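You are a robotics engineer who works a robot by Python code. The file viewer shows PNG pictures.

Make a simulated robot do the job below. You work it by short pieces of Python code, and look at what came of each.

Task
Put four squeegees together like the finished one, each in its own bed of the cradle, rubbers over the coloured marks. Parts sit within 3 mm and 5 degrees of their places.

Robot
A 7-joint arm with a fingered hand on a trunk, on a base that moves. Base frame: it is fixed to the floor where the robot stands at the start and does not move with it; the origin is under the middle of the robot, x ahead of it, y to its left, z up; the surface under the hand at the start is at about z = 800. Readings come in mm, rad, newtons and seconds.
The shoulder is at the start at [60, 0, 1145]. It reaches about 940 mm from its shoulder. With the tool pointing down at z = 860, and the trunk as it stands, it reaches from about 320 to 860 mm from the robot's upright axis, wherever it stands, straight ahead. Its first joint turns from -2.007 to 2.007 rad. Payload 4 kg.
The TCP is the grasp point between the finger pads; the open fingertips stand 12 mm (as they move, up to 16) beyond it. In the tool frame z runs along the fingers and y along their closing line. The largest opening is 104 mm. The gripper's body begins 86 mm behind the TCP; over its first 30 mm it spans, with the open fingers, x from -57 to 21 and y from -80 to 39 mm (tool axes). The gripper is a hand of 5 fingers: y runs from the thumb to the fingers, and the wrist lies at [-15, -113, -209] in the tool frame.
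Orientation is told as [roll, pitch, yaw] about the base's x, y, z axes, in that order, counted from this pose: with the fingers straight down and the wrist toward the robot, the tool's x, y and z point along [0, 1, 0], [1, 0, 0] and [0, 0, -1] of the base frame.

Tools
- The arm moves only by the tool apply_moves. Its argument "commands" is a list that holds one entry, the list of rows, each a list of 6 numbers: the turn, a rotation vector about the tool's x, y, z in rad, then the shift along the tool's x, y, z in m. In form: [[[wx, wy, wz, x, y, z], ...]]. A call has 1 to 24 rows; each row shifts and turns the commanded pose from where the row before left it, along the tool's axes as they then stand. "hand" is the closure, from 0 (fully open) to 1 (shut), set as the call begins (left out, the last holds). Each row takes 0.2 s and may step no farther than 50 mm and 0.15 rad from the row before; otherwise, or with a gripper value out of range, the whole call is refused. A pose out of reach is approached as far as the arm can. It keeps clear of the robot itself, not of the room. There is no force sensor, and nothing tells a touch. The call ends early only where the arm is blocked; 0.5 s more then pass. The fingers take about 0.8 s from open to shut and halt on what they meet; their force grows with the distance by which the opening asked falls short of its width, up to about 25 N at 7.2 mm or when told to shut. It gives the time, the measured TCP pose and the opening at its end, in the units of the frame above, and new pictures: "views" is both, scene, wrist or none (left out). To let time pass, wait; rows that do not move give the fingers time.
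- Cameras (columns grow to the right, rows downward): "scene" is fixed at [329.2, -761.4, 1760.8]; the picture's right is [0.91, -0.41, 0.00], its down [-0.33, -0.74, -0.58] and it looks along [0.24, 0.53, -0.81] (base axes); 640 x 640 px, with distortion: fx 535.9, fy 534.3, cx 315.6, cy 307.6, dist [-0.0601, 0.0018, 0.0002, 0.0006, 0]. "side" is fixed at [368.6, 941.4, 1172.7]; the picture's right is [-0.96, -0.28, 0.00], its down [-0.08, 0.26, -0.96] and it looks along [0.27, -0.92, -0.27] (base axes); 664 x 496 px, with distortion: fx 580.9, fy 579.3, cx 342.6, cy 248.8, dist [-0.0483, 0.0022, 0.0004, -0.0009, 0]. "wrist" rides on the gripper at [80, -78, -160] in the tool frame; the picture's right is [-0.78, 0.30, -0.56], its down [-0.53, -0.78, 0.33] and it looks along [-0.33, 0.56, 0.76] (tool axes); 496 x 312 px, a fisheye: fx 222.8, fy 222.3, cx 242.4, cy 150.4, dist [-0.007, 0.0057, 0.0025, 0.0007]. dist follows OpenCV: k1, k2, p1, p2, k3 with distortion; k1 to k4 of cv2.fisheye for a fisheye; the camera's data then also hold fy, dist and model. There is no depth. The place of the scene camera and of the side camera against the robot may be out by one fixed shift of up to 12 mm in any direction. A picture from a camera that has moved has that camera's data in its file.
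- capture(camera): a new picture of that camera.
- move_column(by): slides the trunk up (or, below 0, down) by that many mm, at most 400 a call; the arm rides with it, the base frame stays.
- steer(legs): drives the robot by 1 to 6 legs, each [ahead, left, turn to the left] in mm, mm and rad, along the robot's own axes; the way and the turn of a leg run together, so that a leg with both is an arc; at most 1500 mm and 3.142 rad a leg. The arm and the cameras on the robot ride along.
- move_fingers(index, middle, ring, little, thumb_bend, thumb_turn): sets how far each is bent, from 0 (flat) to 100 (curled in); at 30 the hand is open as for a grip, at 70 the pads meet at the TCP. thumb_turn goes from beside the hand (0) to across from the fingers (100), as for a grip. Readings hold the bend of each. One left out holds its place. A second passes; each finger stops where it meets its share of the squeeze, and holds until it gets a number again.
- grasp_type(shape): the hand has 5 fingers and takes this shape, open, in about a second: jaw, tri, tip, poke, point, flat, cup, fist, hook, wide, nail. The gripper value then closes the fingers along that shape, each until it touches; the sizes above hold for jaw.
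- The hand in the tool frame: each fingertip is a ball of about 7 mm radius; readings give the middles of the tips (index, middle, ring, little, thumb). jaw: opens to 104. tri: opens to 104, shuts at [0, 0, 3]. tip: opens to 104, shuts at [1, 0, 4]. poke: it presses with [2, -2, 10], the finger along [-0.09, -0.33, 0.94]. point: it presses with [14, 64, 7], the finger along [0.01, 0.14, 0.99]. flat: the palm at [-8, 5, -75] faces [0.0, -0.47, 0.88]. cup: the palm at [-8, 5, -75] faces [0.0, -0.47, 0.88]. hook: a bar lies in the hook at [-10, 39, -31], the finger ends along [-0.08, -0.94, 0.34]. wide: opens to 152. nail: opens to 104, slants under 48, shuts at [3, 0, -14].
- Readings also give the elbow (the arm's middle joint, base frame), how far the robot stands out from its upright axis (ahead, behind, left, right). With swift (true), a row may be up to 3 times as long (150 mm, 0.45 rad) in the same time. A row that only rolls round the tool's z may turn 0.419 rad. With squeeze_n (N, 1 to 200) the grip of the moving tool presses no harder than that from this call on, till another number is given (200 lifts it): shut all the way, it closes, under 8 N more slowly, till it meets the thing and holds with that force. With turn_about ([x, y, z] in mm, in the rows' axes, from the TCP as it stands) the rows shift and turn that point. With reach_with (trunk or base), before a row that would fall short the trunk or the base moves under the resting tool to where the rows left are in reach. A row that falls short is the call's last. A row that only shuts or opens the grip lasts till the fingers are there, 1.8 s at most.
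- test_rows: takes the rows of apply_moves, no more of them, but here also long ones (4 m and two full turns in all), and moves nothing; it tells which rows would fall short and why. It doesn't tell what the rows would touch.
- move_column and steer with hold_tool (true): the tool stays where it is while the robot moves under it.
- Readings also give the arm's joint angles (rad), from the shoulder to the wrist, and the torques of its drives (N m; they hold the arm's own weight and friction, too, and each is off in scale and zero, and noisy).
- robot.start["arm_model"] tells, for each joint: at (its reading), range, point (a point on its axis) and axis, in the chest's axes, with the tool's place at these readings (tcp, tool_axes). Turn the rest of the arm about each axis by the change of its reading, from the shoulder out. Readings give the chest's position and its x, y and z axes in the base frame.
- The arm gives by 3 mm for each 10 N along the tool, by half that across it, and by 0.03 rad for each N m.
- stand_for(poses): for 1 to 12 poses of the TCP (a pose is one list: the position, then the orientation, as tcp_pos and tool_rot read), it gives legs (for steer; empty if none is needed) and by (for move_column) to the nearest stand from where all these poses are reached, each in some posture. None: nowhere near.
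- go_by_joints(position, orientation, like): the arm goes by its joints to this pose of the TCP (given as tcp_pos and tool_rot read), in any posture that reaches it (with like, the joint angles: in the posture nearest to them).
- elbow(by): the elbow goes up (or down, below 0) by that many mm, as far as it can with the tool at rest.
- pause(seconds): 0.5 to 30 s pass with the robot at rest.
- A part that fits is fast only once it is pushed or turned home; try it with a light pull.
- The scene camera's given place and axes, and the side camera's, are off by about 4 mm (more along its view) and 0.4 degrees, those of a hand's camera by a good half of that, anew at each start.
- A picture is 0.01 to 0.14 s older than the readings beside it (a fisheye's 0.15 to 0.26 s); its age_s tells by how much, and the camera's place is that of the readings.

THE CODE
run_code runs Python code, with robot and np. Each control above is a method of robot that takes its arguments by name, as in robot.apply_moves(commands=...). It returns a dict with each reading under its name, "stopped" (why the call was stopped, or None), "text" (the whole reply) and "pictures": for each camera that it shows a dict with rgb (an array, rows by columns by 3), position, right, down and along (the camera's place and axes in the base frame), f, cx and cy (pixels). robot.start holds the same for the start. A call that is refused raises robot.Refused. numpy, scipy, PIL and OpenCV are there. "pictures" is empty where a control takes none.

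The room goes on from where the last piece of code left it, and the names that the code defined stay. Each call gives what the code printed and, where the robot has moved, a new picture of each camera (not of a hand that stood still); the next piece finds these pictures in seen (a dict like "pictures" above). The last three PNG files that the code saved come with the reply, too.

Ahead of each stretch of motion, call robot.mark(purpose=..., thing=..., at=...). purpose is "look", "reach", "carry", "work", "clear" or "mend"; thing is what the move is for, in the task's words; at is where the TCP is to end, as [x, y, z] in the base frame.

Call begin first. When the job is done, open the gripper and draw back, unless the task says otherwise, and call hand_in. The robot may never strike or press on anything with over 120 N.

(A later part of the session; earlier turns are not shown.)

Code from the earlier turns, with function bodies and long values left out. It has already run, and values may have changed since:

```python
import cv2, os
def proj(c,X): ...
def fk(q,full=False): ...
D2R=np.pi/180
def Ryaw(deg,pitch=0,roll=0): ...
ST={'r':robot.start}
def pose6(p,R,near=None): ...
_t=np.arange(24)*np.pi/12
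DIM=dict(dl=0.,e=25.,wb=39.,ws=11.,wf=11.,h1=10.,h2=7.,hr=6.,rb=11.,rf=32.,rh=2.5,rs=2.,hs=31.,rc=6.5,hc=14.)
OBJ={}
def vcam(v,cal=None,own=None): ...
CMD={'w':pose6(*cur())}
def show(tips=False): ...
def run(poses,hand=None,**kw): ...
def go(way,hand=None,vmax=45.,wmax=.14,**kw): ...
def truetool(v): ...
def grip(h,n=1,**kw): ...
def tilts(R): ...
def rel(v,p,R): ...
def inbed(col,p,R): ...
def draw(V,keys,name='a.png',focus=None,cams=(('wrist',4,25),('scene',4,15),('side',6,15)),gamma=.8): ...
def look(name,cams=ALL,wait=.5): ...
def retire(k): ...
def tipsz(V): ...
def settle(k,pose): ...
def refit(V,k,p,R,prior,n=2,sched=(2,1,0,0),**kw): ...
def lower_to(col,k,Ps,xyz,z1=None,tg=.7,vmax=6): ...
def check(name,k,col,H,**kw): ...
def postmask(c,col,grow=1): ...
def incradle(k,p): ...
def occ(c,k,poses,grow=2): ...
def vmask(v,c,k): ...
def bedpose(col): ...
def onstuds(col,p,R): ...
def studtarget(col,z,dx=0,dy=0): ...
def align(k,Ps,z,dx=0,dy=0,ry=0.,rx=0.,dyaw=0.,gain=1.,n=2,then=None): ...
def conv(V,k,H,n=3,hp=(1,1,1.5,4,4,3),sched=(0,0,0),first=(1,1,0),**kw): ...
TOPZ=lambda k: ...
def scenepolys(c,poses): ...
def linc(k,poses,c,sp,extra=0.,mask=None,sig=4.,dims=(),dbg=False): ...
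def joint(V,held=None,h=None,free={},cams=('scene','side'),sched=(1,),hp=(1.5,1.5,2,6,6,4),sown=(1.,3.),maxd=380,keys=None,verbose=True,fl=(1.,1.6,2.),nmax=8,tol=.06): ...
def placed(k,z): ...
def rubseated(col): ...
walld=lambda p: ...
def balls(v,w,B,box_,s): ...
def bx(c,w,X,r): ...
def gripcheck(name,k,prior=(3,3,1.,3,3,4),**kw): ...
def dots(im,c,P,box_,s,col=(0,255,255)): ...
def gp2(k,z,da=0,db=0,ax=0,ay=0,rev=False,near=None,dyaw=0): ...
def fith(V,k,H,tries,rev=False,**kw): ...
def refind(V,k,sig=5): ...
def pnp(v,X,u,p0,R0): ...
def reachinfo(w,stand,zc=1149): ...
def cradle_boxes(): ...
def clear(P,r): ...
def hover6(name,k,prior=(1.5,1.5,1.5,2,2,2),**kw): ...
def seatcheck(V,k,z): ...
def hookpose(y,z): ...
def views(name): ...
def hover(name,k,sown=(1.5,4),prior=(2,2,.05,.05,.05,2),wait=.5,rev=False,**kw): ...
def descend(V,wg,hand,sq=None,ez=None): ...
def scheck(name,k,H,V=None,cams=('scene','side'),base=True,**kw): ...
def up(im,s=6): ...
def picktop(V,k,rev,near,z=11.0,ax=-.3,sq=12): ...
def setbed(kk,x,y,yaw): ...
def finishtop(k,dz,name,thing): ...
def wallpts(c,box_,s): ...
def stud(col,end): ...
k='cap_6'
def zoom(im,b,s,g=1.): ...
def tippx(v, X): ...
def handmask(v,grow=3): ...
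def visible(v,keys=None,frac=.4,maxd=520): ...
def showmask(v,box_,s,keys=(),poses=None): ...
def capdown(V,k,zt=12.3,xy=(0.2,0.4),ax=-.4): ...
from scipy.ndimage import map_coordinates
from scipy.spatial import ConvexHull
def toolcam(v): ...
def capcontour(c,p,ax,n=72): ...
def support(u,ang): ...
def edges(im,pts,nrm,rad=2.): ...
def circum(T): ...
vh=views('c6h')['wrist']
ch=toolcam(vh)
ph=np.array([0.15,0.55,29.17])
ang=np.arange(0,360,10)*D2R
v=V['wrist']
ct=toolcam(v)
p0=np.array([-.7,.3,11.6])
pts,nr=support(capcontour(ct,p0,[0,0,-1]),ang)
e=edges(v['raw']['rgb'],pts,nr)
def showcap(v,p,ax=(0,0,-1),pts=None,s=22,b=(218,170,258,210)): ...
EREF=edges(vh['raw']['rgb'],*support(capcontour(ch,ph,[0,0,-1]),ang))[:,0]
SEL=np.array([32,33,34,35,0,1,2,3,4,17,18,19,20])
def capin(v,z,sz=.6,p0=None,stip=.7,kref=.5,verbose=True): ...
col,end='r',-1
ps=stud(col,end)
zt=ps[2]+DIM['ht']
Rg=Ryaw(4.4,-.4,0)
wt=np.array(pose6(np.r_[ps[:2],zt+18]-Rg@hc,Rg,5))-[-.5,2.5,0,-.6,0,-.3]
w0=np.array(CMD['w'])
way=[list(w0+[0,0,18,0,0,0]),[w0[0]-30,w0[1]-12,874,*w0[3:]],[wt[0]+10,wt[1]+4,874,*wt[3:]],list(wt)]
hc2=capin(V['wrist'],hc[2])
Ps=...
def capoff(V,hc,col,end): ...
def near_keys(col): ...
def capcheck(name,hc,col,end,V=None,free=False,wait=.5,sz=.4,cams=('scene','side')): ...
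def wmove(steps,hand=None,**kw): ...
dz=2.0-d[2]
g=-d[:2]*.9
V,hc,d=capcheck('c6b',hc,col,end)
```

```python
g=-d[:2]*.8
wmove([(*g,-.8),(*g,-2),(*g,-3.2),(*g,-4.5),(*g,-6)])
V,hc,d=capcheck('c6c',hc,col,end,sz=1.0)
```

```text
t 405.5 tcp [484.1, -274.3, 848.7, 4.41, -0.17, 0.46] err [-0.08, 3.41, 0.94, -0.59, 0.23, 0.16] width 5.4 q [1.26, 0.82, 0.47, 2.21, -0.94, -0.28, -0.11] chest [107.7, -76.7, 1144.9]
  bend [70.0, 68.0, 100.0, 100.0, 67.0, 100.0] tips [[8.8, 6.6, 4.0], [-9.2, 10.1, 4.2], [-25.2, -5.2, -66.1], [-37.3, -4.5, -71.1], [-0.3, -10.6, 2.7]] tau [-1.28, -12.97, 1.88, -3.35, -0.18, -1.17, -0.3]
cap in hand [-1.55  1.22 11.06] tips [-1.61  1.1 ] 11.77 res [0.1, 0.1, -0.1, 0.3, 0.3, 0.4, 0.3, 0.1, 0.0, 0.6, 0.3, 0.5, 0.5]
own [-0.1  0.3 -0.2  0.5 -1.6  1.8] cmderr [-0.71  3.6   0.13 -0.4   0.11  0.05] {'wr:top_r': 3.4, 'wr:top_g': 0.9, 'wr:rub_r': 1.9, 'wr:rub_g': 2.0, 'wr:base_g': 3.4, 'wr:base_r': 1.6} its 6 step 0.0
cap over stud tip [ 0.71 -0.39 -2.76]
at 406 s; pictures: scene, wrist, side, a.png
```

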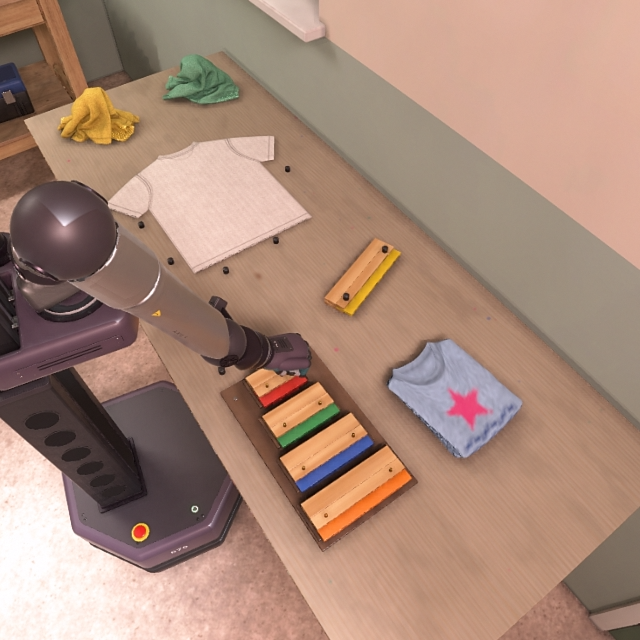

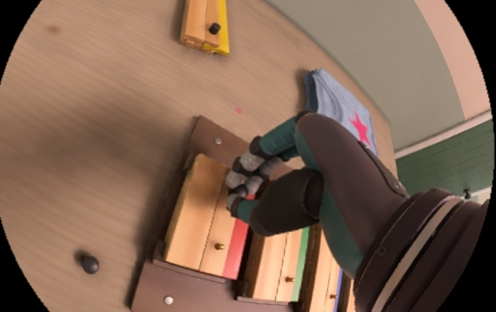

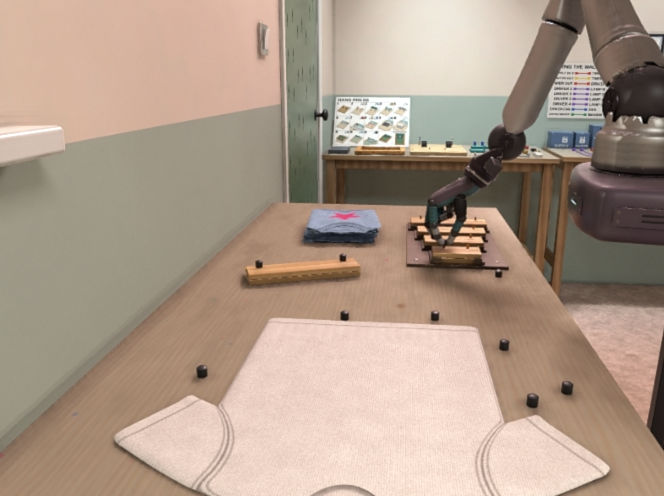

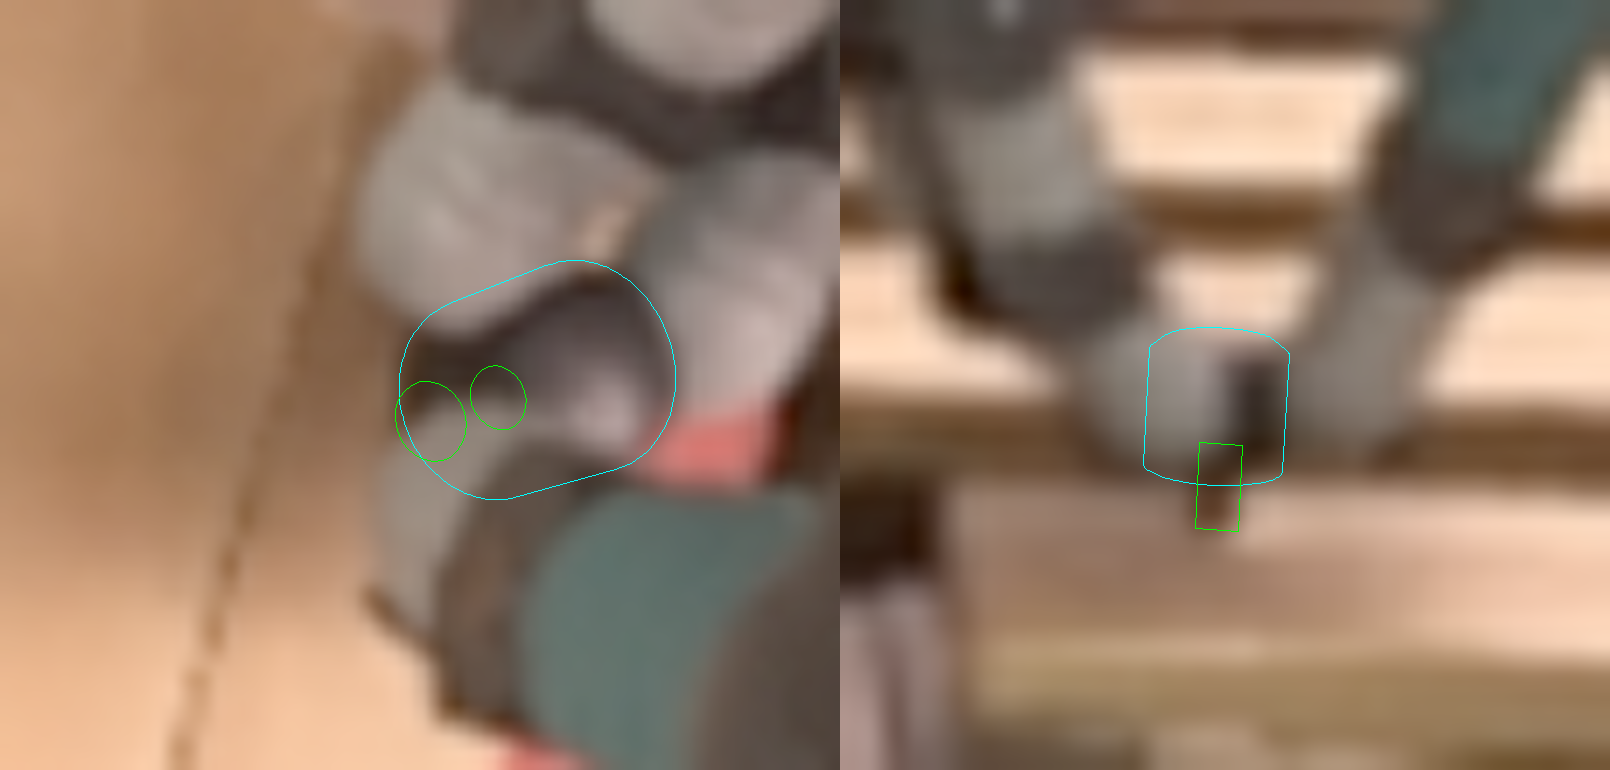

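```python
robot.mark(purpose='work',thing='cap',at=[float(x) for x in np.array(CMD['w'][:3])+[0,3,-7]])
wmove([(-.2,.1,-1.2),(-.3,.2,-2.5),(-.3,.2,-3.8),(-.3,.2,-5)])
V,hc3,d=capcheck('c6d',hc,col,end,sz=1.0)
```

```text
t 407.5 tcp [484.3, -274.0, 842.0, 4.41, -0.17, 0.46] err [0.42, 3.51, -0.76, -0.59, 0.23, 0.16] width 4.9 q [1.25, 0.84, 0.45, 2.21, -0.92, -0.29, -0.13] chest [107.7, -76.6, 1145.0]
  bend [70.0, 68.0, 100.0, 100.0, 67.0, 100.0] tips [[8.8, 6.6, 4.0], [-8.4, 9.2, 3.5], [-25.2, -5.2, -66.1], [-37.3, -4.5, -71.1], [-0.3, -10.6, 2.7]] tau [-1.34, -11.97, 0.56, -2.83, -0.1, -0.72, -0.38]
cap in hand [-1.42  0.78 10.45] tips [-0.89  0.72] 11.33 res [0.2, 0.0, -0.0, 0.3, 0.2, 0.4, 0.4, 0.3, 0.0, 0.5, 0.4, 0.5, 0.4]
own [ 1.1  0.2 -0.9  1.6  0.5  2.3] cmderr [-0.32  3.52  0.34 -0.35  0.09  0.1 ] {'wr:top_r': 3.9, 'wr:top_g': 1.8, 'wr:rub_r': 3.6, 'wr:rub_g': 1.1, 'wr:base_g': 3.7, 'wr:base_r': 2.2} its 4 step 0.0
cap over stud tip [ 0.35 -0.17 -6.94]
at 408 s; pictures: scene, wrist, side, a.png
```

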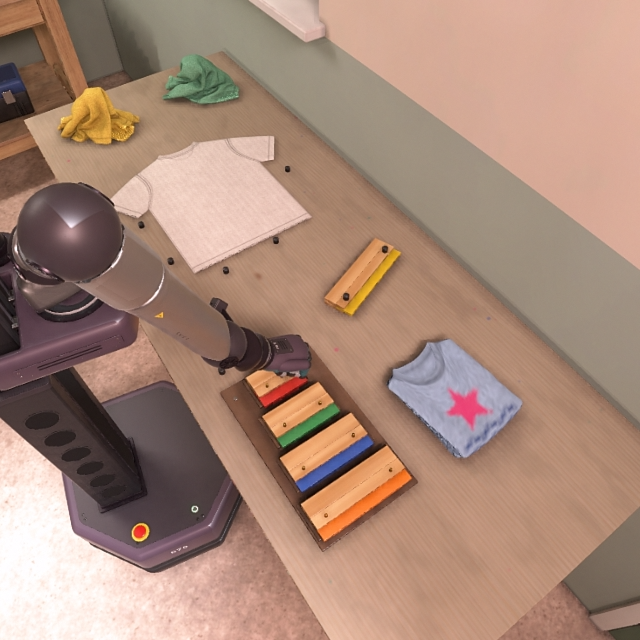

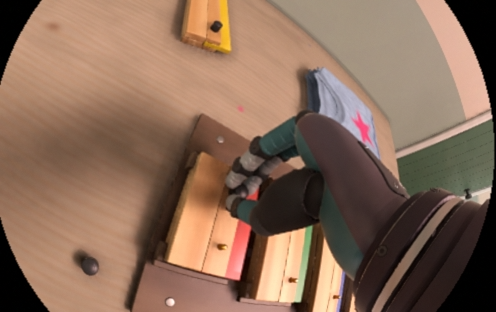

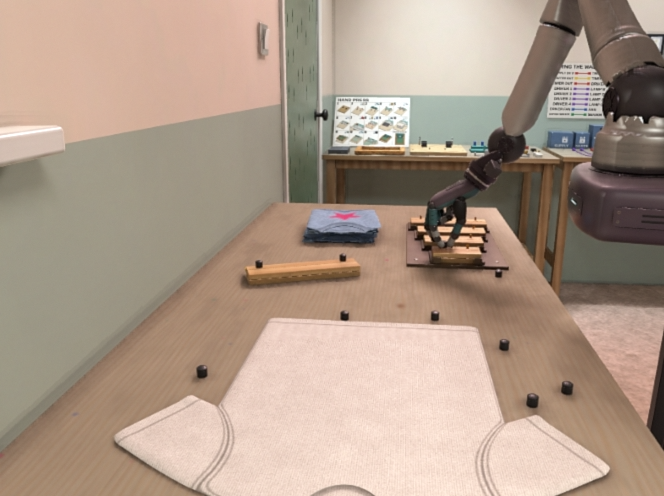

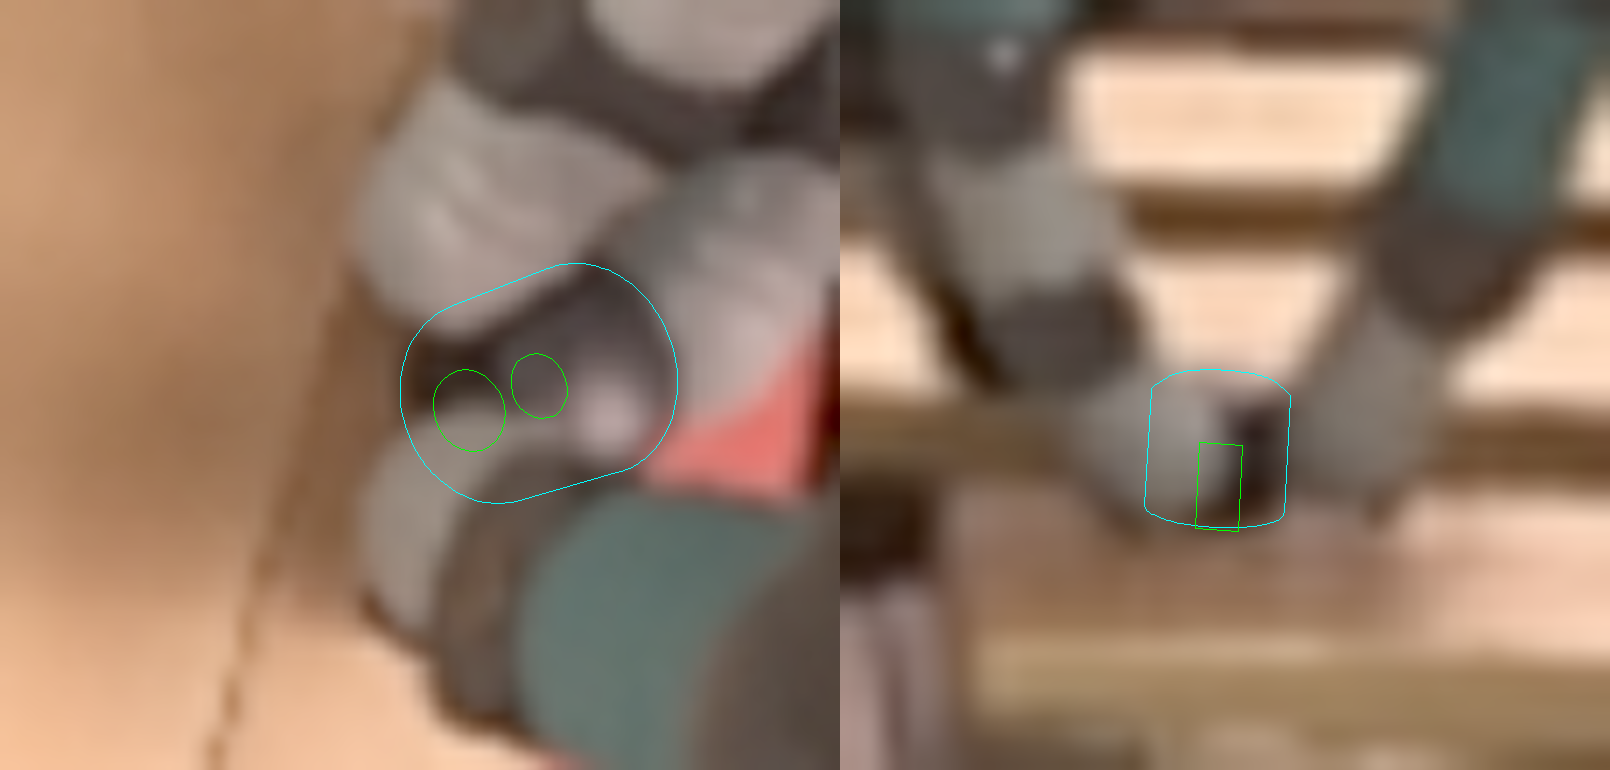

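```python
tau0=np.array([-1.15,-13.1,1.75,-3.45,-0.18,-1.11,-0.32])
wmove([(0,0,-.5),(0,0,-1.5),(0,0,-2.5),(0,0,-3.5)],hand=1,squeeze_n=20)
V,hc3,d=capcheck('c6e',hc3,col,end,sz=1.0)
```

```text
t 409.5 tcp [484.2, -273.4, 841.4, 4.47, -0.11, 0.17] err [0.32, 4.11, 2.14, -0.53, 0.29, -0.13] width 3.3 q [1.24, 0.84, 0.44, 2.2, -0.92, -0.3, -0.13] chest [106.2, -77.2, 1145.2]
  bend [71.0, 69.0, 100.0, 100.0, 67.0, 100.0] tips [[8.1, 5.0, 3.2], [-8.9, 8.7, 4.0], [-25.0, -4.4, -65.7], [-37.3, -4.5, -71.1], [0.6, -9.6, 1.8]] tau [-0.43, -10.97, 0.44, -3.68, -0.21, -0.39, -0.36]
cap in hand [-2.49  0.95  9.5 ] tips [-1.71  0.81] 10.67 res [-0.1, 0.2, 0.3, 0.0, 0.0, -0.1, 0.1, 0.1, -0.3, -1.7, 1.2, 0.9, -1.6]
own [ 0.2  0.4  0.3 -2.1 -2.3  2.1] cmderr [-0.36  4.    1.86 -0.28  0.09 -0.17] {'wr:top_r': 5.0, 'wr:top_g': 1.4, 'wr:rub_r': 3.1, 'wr:rub_g': 2.4, 'wr:base_g': 3.4, 'wr:base_r': 1.7} its 3 step 0.04
cap over stud tip [ 0.57 -0.8  -7.97]
at 409 s; pictures: scene, wrist, side, a.png
```

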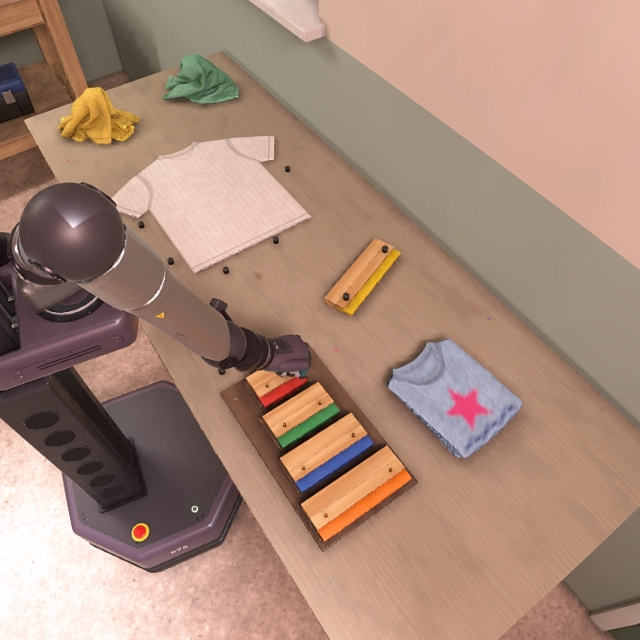

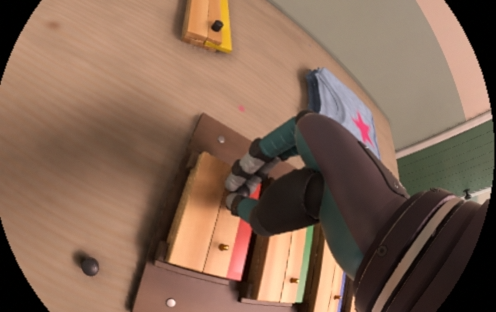

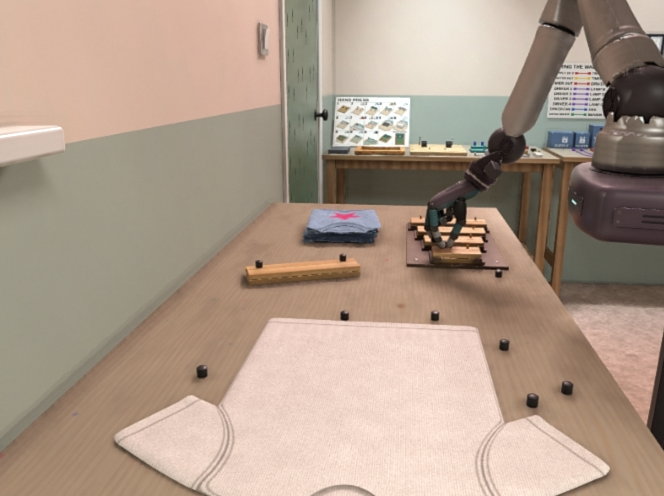

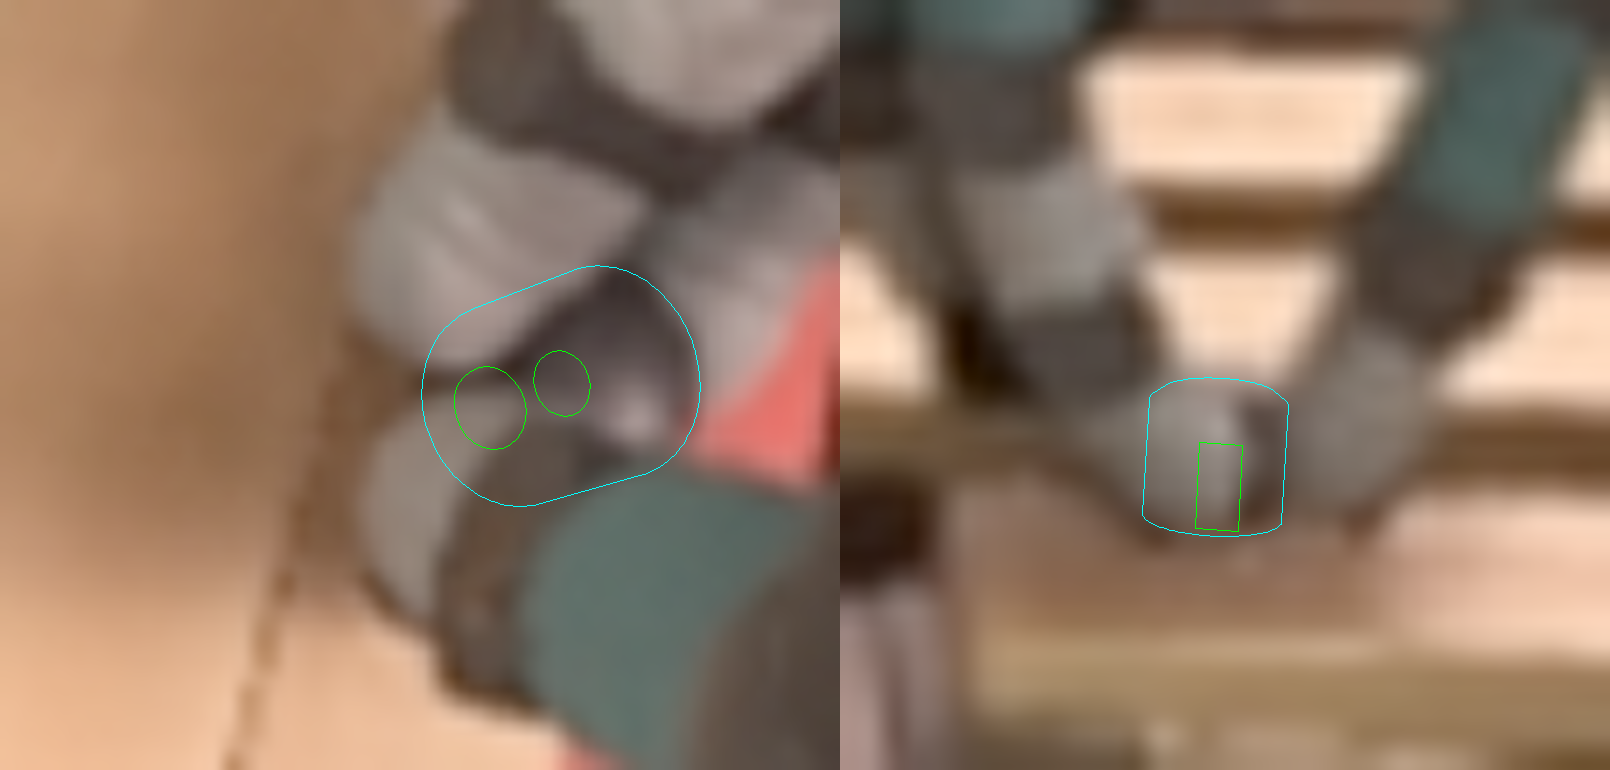

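```python
wmove([(0,0,2),(0,0,3),(0,0,5),(0,0,12),(0,0,19.5)],hand=1-22/104)
V=look('c6f');show(True)
ps=stud(col,end);o=OBJ[k];o.update(p=ps+[0,0,24],R=np.eye(3),held=False,dz=DIM['pt']+24)
Ps=joint(V,free={k:[.7,.7,3,1,1,.05],'top_r':[.6,.6,.3,.3,.3,.6],'base_r':[.6,.6,.05,.05,.05,.6]},sched=(2,1,0,0),nmax=14,keys=near_keys(col)+[k])
print(Ps[k][0]-ps,tilts(Ps[k][1]),inbed('r',*Ps['top_r']),inbed('r',*Ps['base_r']),rel(V['wrist'],*Ps[k])[0]);draw(V,[k],cams=(('wrist',10,30),('scene',10,20),('side',14,20)))
```

```text
t 411.6 tcp [484.3, -273.5, 858.4, 4.41, -0.17, 0.4] err [0.42, 4.01, -0.36, -0.59, 0.23, 0.1] width 26.4 q [1.3, 0.8, 0.52, 2.22, -0.97, -0.24, -0.08] chest [107.8, -77.3, 1144.2]
  bend [61.0, 62.0, 95.0, 96.0, 60.0, 100.0] tips [[8.9, 19.8, 2.6], [-8.5, 17.9, 4.2], [-25.1, -7.0, -56.1], [-35.8, -8.0, -61.4], [1.3, -19.2, 1.7]] tau [-1.05, -12.33, 1.75, -3.43, -0.13, -1.1, -0.34]
own [ 1.2  0.1  0.2 -1.2 -2.2  3.5] cmderr [-0.33  2.92 -0.28 -0.4   0.2   0.04] {'wr:top_r': 1.3, 'wr:top_g': 2.1, 'wr:rub_r': 4.1, 'wr:rub_g': 2.4, 'wr:base_g': 2.5, 'wr:base_r': 1.3, 'wr:cap_6': 1.1, 'sc:cap_6': 0.4, 'sc:top_r': 1.4, 'sc:base_r': 0.6, 'si:cap_6': 1.9, 'si:top_r': 4.8, 'si:base_r': 3.2} its 15 step 0.06
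[ 0.50179042 -0.44720609 23.9652828 ] [0.15 0.32] (array([-0.48,  0.43, 11.43]), array([0.08, 0.04, 0.72])) (array([-0.7 ,  0.42,  0.01]), array([-0.01, -0.  ,  0.49])) [-1.18944266  0.93818581 26.18154802]
at 412 s; pictures: scene, wrist, side, a.png
```

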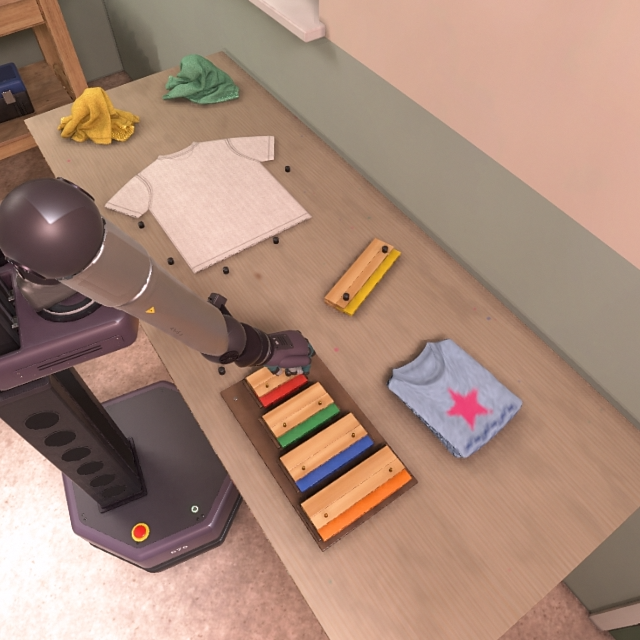

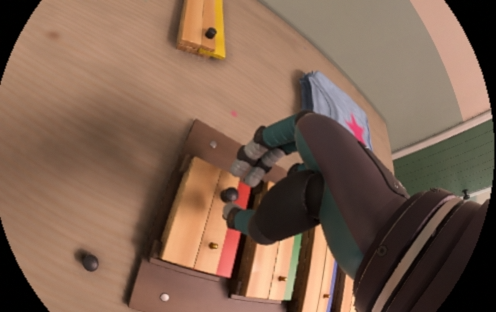

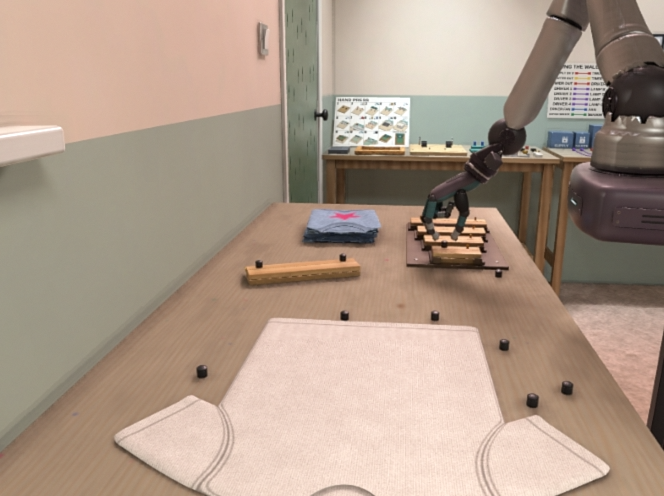

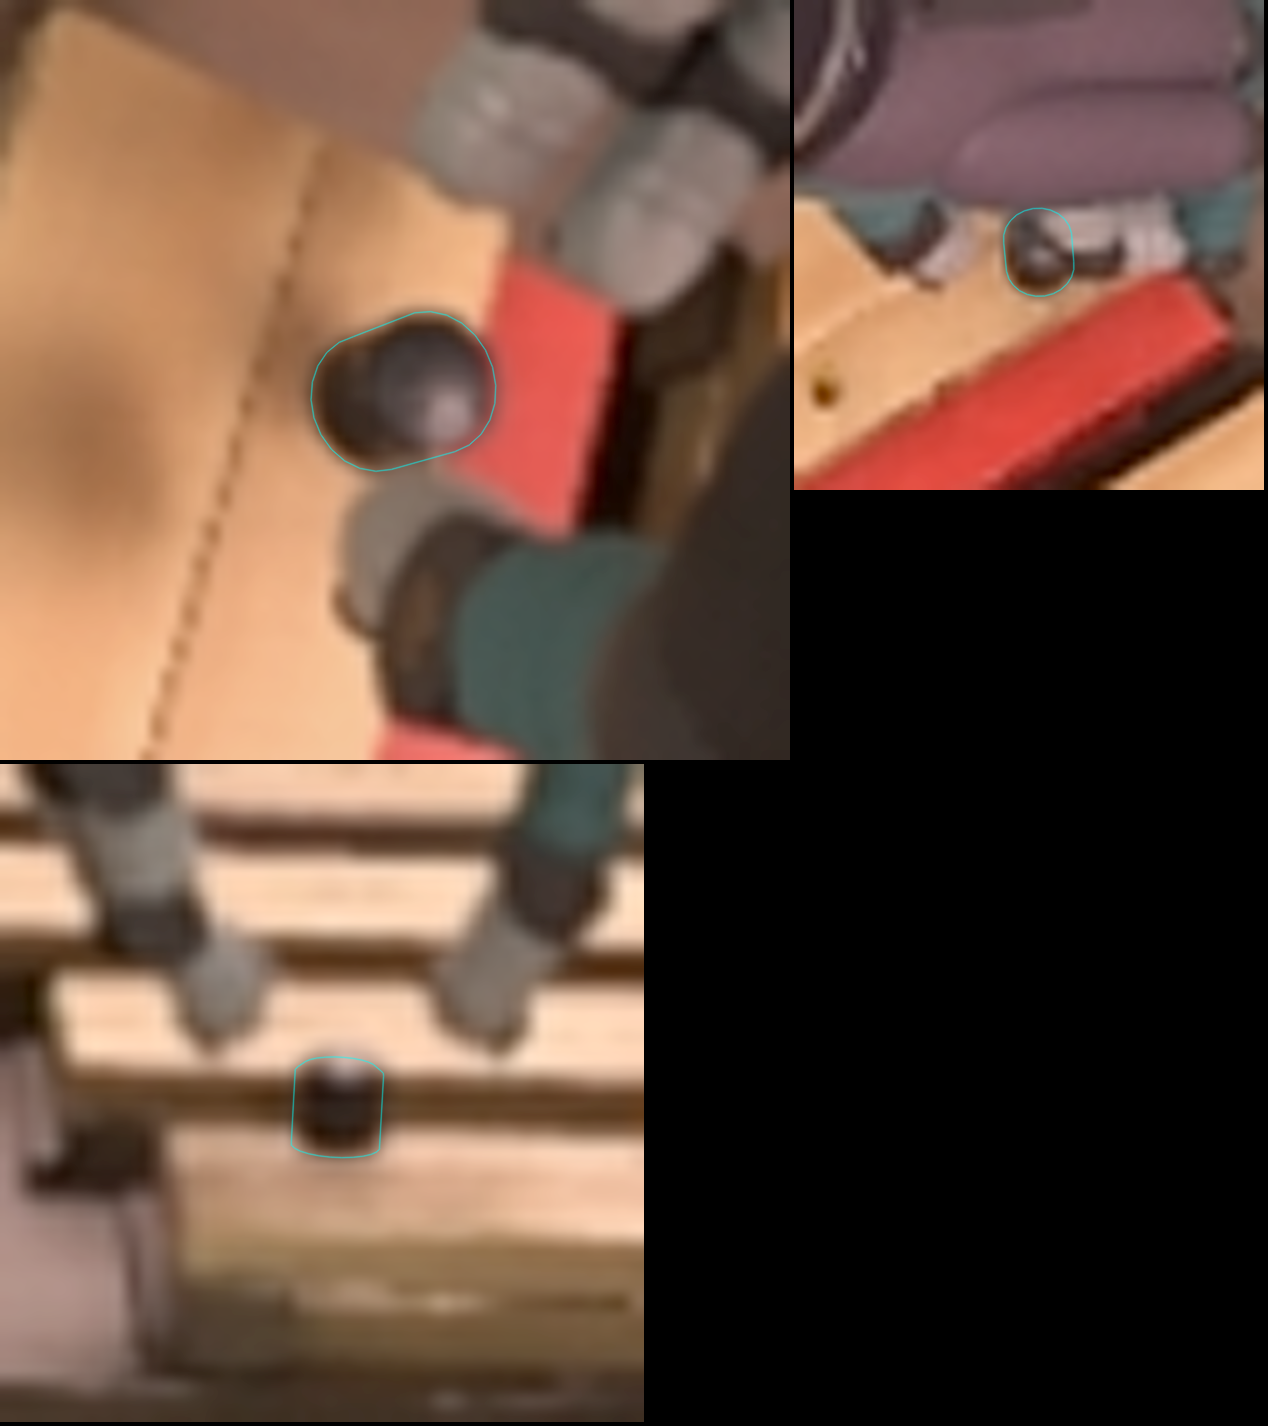

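```python
for kk in ('base_r','top_r'): settle(kk,Ps[kk])
pcap=Ps[k][0].copy();hcap=rel(V['wrist'],*Ps[k])[0]
r=grip(1,squeeze_n=15);show(True);print(circum(r['fingertips']))
```

```text
t 413.5 tcp [484.3, -273.5, 858.4, 4.41, -0.17, 0.4] err [0.42, 4.01, -0.36, -0.59, 0.23, 0.1] width 0.2 q [1.3, 0.8, 0.52, 2.22, -0.97, -0.24, -0.08] chest [107.8, -77.3, 1144.2]
  bend [71.0, 71.0, 96.0, 97.0, 70.0, 100.0] tips [[8.7, 2.7, 4.9], [-8.9, 2.0, 2.0], [-24.6, -7.1, -56.8], [-36.1, -7.5, -63.6], [0.0, -3.8, 1.5]] tau [-1.11, -12.93, 1.76, -3.61, -0.14, -1.05, -0.31]
(array([-0.22838611,  5.57799372]), np.float64(9.380774299691074))
at 413 s; pictures: scene, wrist, side
```

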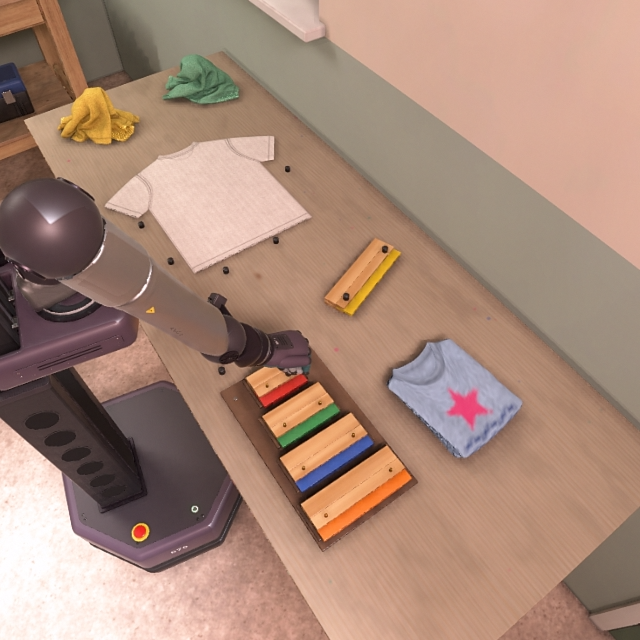

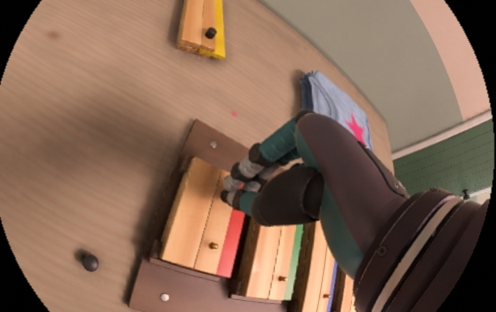

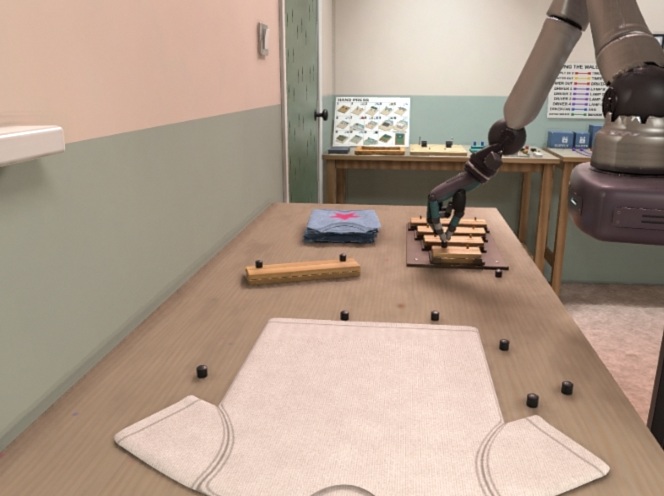

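```python
def force(tau0,r=None):
    r=r or ST['r'];p,R,pts,ax=fk(np.array(r['joint angles']),True);c=p+R@[0,0,9]
    J=np.cross(ax,c-pts)/1000;dt=np.array(r['joint torques'])-tau0;w=np.array([1,1,1,1.5,4,4,4.])
    return -np.linalg.lstsq(J*w[:,None],dt*w,rcond=None)[0]
tau0=np.array([-1.08,-12.7,1.75,-3.5,-.14,-1.08,-.32])
R=Ryaw(*CMD['w'][3:]);g=(R@[-.9,2.4,0])[:2]*.9
z0=ST['r']['tcp_pos'][2]-CMD['w'][2]
wmove([(*g*.7,-1),(*g,-3),(*g,-5.5),(*g,-8)])
def rep(): r=ST['r'];print(r['time_s'],'z',r['tcp_pos'][2],'give',round(r['tcp_pos'][2]-CMD['w'][2]-z0,1),'F',force(tau0).round(1),np.array(r['fingertips'])[[0,1,4]].tolist())
rep()
for i in range(3):
    wmove([(0,0,-1.2),(0,0,-2.4)]);rep()
V=look('c6p',wait=0)
Ps=joint(V,free={},sched=(2,1,0),nmax=12,keys=near_keys(col),cams=());print('tool z',truetool(V['wrist'])[0]-ps)
cs=vcam(V['side']);u=proj(cs,ps+[0,0,33]).round().astype(int)
cv2.imwrite('a.png',np.hstack([zoom(V['wrist']['raw']['rgb'],(200,160,270,230),11,.6),zoom(cs['rgb'],(u[0]-17,u[1]-22,u[0]+18,u[1]+13),22,.7)])[...,::-1])
```

```text
414.9 z 854.3 give 3.9 F [-0.1 -1.   8.8] [[9.2, 3.9, 4.7], [-8.1, -0.4, 4.0], [0.5, -4.3, 2.6]]
415.7 z 854.2 give 6.2 F [-0.1 -1.7 15.7] [[9.2, 3.9, 4.7], [-8.1, -0.4, 4.0], [0.5, -4.3, 2.6]]
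416.3 z 854.1 give 8.5 F [-2.5 -2.2 21.4] [[9.2, 3.9, 4.7], [-8.1, -0.4, 4.0], [0.5, -4.7, 2.9]]
416.9 z 854.1 give 10.9 F [-4.  -0.9 29.2] [[9.2, 3.9, 4.7], [-8.1, -0.4, 4.0], [0.5, -4.7, 2.9]]
own [-0.6  0.2  0.3  0.5 -3.7  3.1] cmderr [-0.23  3.04 10.65 -0.41 -0.06 -0.16] {'wr:top_r': 3.9, 'wr:top_g': 1.6, 'wr:rub_r': 3.0, 'wr:rub_g': 2.8, 'wr:base_g': 3.4, 'wr:base_r': 2.3} its 4 step 0.0
tool z [1.71923794e+00 1.84073766e-03 4.58742029e+01]
at 417 s; pictures: scene, wrist, side, a.png
```

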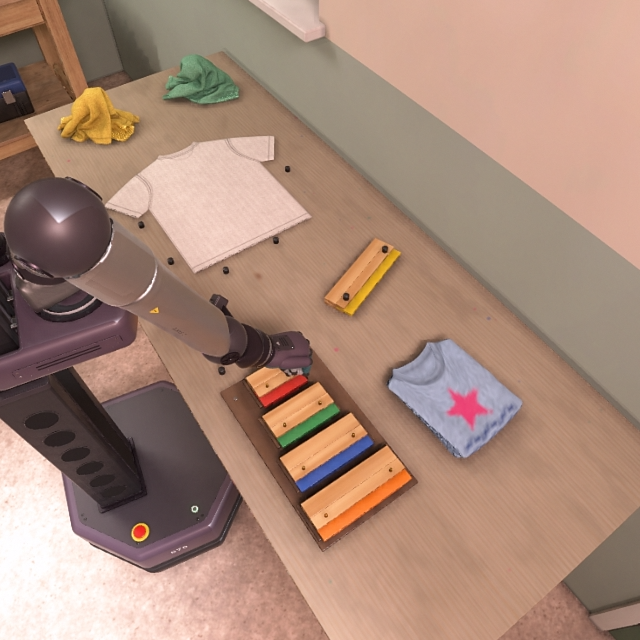

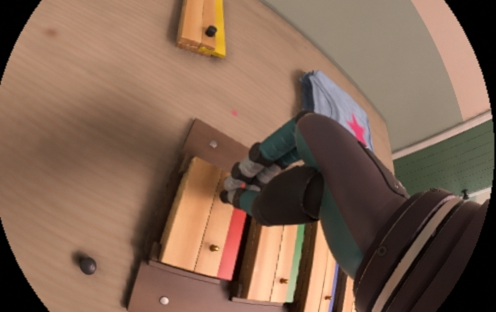

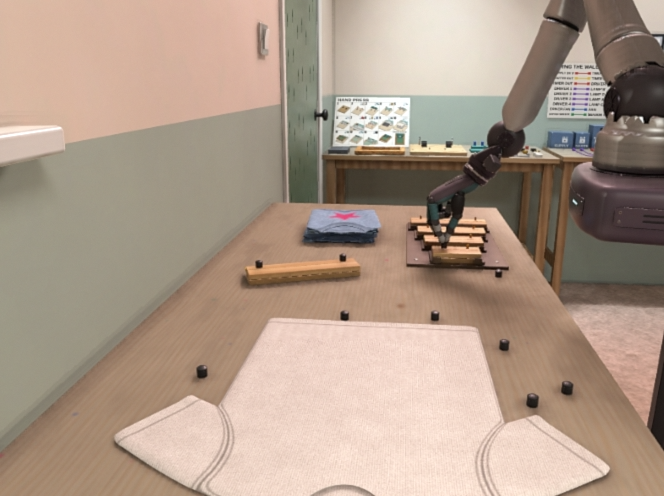

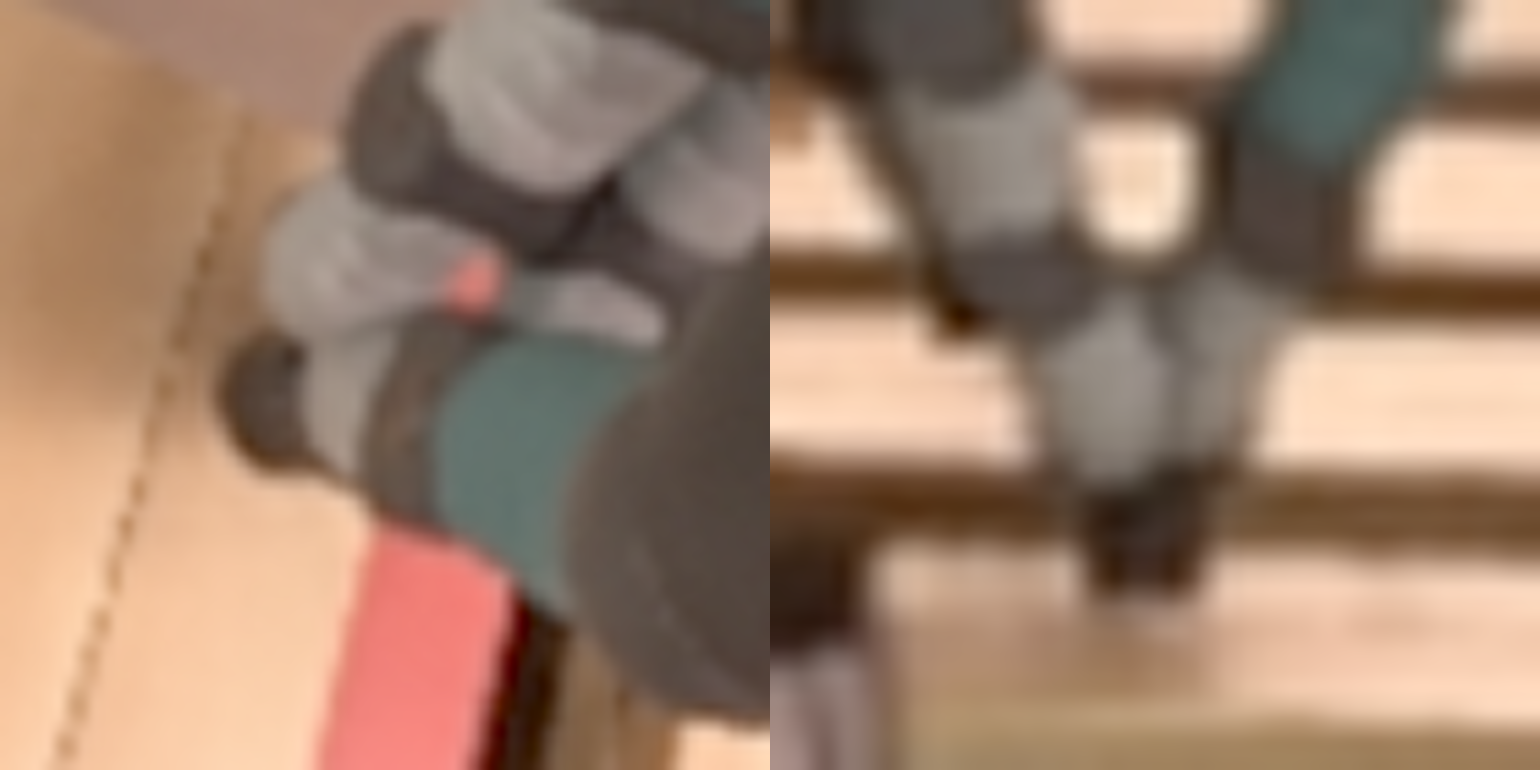

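```python
def capz(V,pxy,zs=(21,22,23,24,25),angs=np.arange(130,231,10)):
    v=V['wrist'];c=vcam(v);out=[]
    for z in zs:
        p=np.r_[pxy[:2],OBJ['cradle']['p'][2]+z];pts,nr=support(capcontour(c,p,[0,0,1]),np.array(angs)*D2R);e=edges(v['raw']['rgb'],pts,nr,rad=2.5);out.append((z,e[:,0].round(1).tolist()))
    return out
for nm in ('c6f','c6p'):
    Vx=views(nm);print(nm,*capz(Vx,pcap,zs=(22.4,24)),sep='\n')
ims=[]
for nm in ('c6f','c6p'):
    cs=vcam(views(nm)['side']);u=proj(cs,ps+[0,0,28]).round().astype(int);ims.append(zoom(cs['rgb'],(u[0]-12,u[1]-12,u[0]+12,u[1]+10),30,.7))
    print(cs['rgb'][u[1]-3:u[1]+7,u[0]-1:u[0]+2].mean((1,2)).round(0))
cv2.imwrite('a.png',np.hstack(ims)[...,::-1])
```

```text
c6f
(22.4, [-0.8, -0.9, -0.9, -0.9, -1.0, -0.9, -0.9, -0.9, -0.7, -0.5, -0.4])
(24, [-0.1, -0.1, -0.1, -0.1, -0.2, -0.1, -0.2, -0.1, -0.0, -0.1, -0.2])
c6p
(22.4, [-0.5, -0.4, -0.3, -0.2, -0.1, 0.4, 0.6, 0.6, 0.5, 0.5, 0.7])
(24, [0.2, 0.3, 0.6, 0.6, 0.8, 1.3, 1.3, 1.1, 1.0, 1.0, 0.9])
[ 72.  25.  25.  25.  21.  52. 118. 125. 135. 141.]
[ 41.  22.  21.  25.  22.  34.  84. 107.  99. 101.]
at 417 s; pictures: a.png
```

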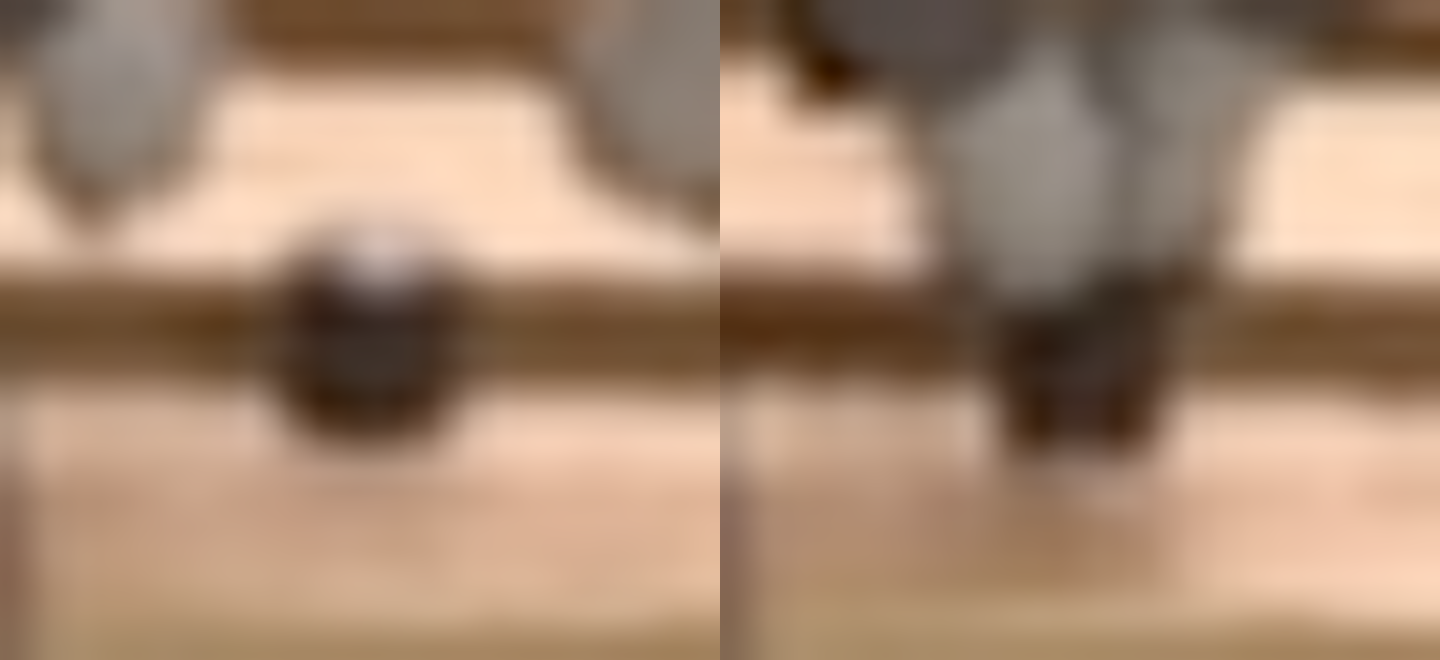

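```python
wmove([(0,0,5),(0,0,10.5),(0,0,12.5)])
gb=-g*.7
wmove([(0,0,0),(*gb*.5,0),(*gb,-4),(*gb,-9.5),(*gb,-12)],hand=1-20/104);rep()
r=grip(1,squeeze_n=2.5);rep();print(r['gripper_width'])
tau1=np.array(r['joint torques'])
wmove([(0,0,1.2),(0,0,2.6)]);rep();print(force(tau1).round(1))
V=look('c6q',wait=0)
Ps=joint(V,free={},sched=(2,1,0),nmax=12,keys=near_keys(col),cams=());print('tool z',truetool(V['wrist'])[0]-ps)
cs=vcam(V['side']);u=proj(cs,ps+[0,0,33]).round().astype(int)
cv2.imwrite('a.png',np.hstack([zoom(V['wrist']['raw']['rgb'],(200,160,270,230),11,.6),zoom(cs['rgb'],(u[0]-17,u[1]-22,u[0]+18,u[1]+13),22,.7)])[...,::-1]);print(*capz(V,pcap,zs=(22.4,24)),sep='\n')
```

```text
420.2 z 844.5 give 0.8 F [ 0.3 -0.8 -0.8] [[9.1, 16.9, 4.7], [-8.3, 17.3, 4.1], [0.3, -18.3, 3.4]]
421.5 z 844.4 give 0.7 F [ 0.  -0.2 -0.7] [[8.8, 8.9, 3.6], [-9.4, 8.5, 4.1], [0.0, -13.7, 2.7]]
7.8
423.3 z 846.7 give 0.4 F [ 2.1 -0.2 -4.5] [[8.8, 8.9, 3.6], [-9.4, 8.5, 4.1], [0.0, -13.7, 2.7]]
[ 2.  -0.1 -3.8]
Traceback (most recent call last):
  File "code199", line 8, in <module>
    Ps=joint(V,free={},sched=(2,1,0),nmax=12,keys=near_keys(col),cams=());print('tool z',truetool(V['wrist'])[0]-ps)
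TypeError: 'numpy.ndarray' object is not callable
at 423 s; pictures: scene, wrist, side
```

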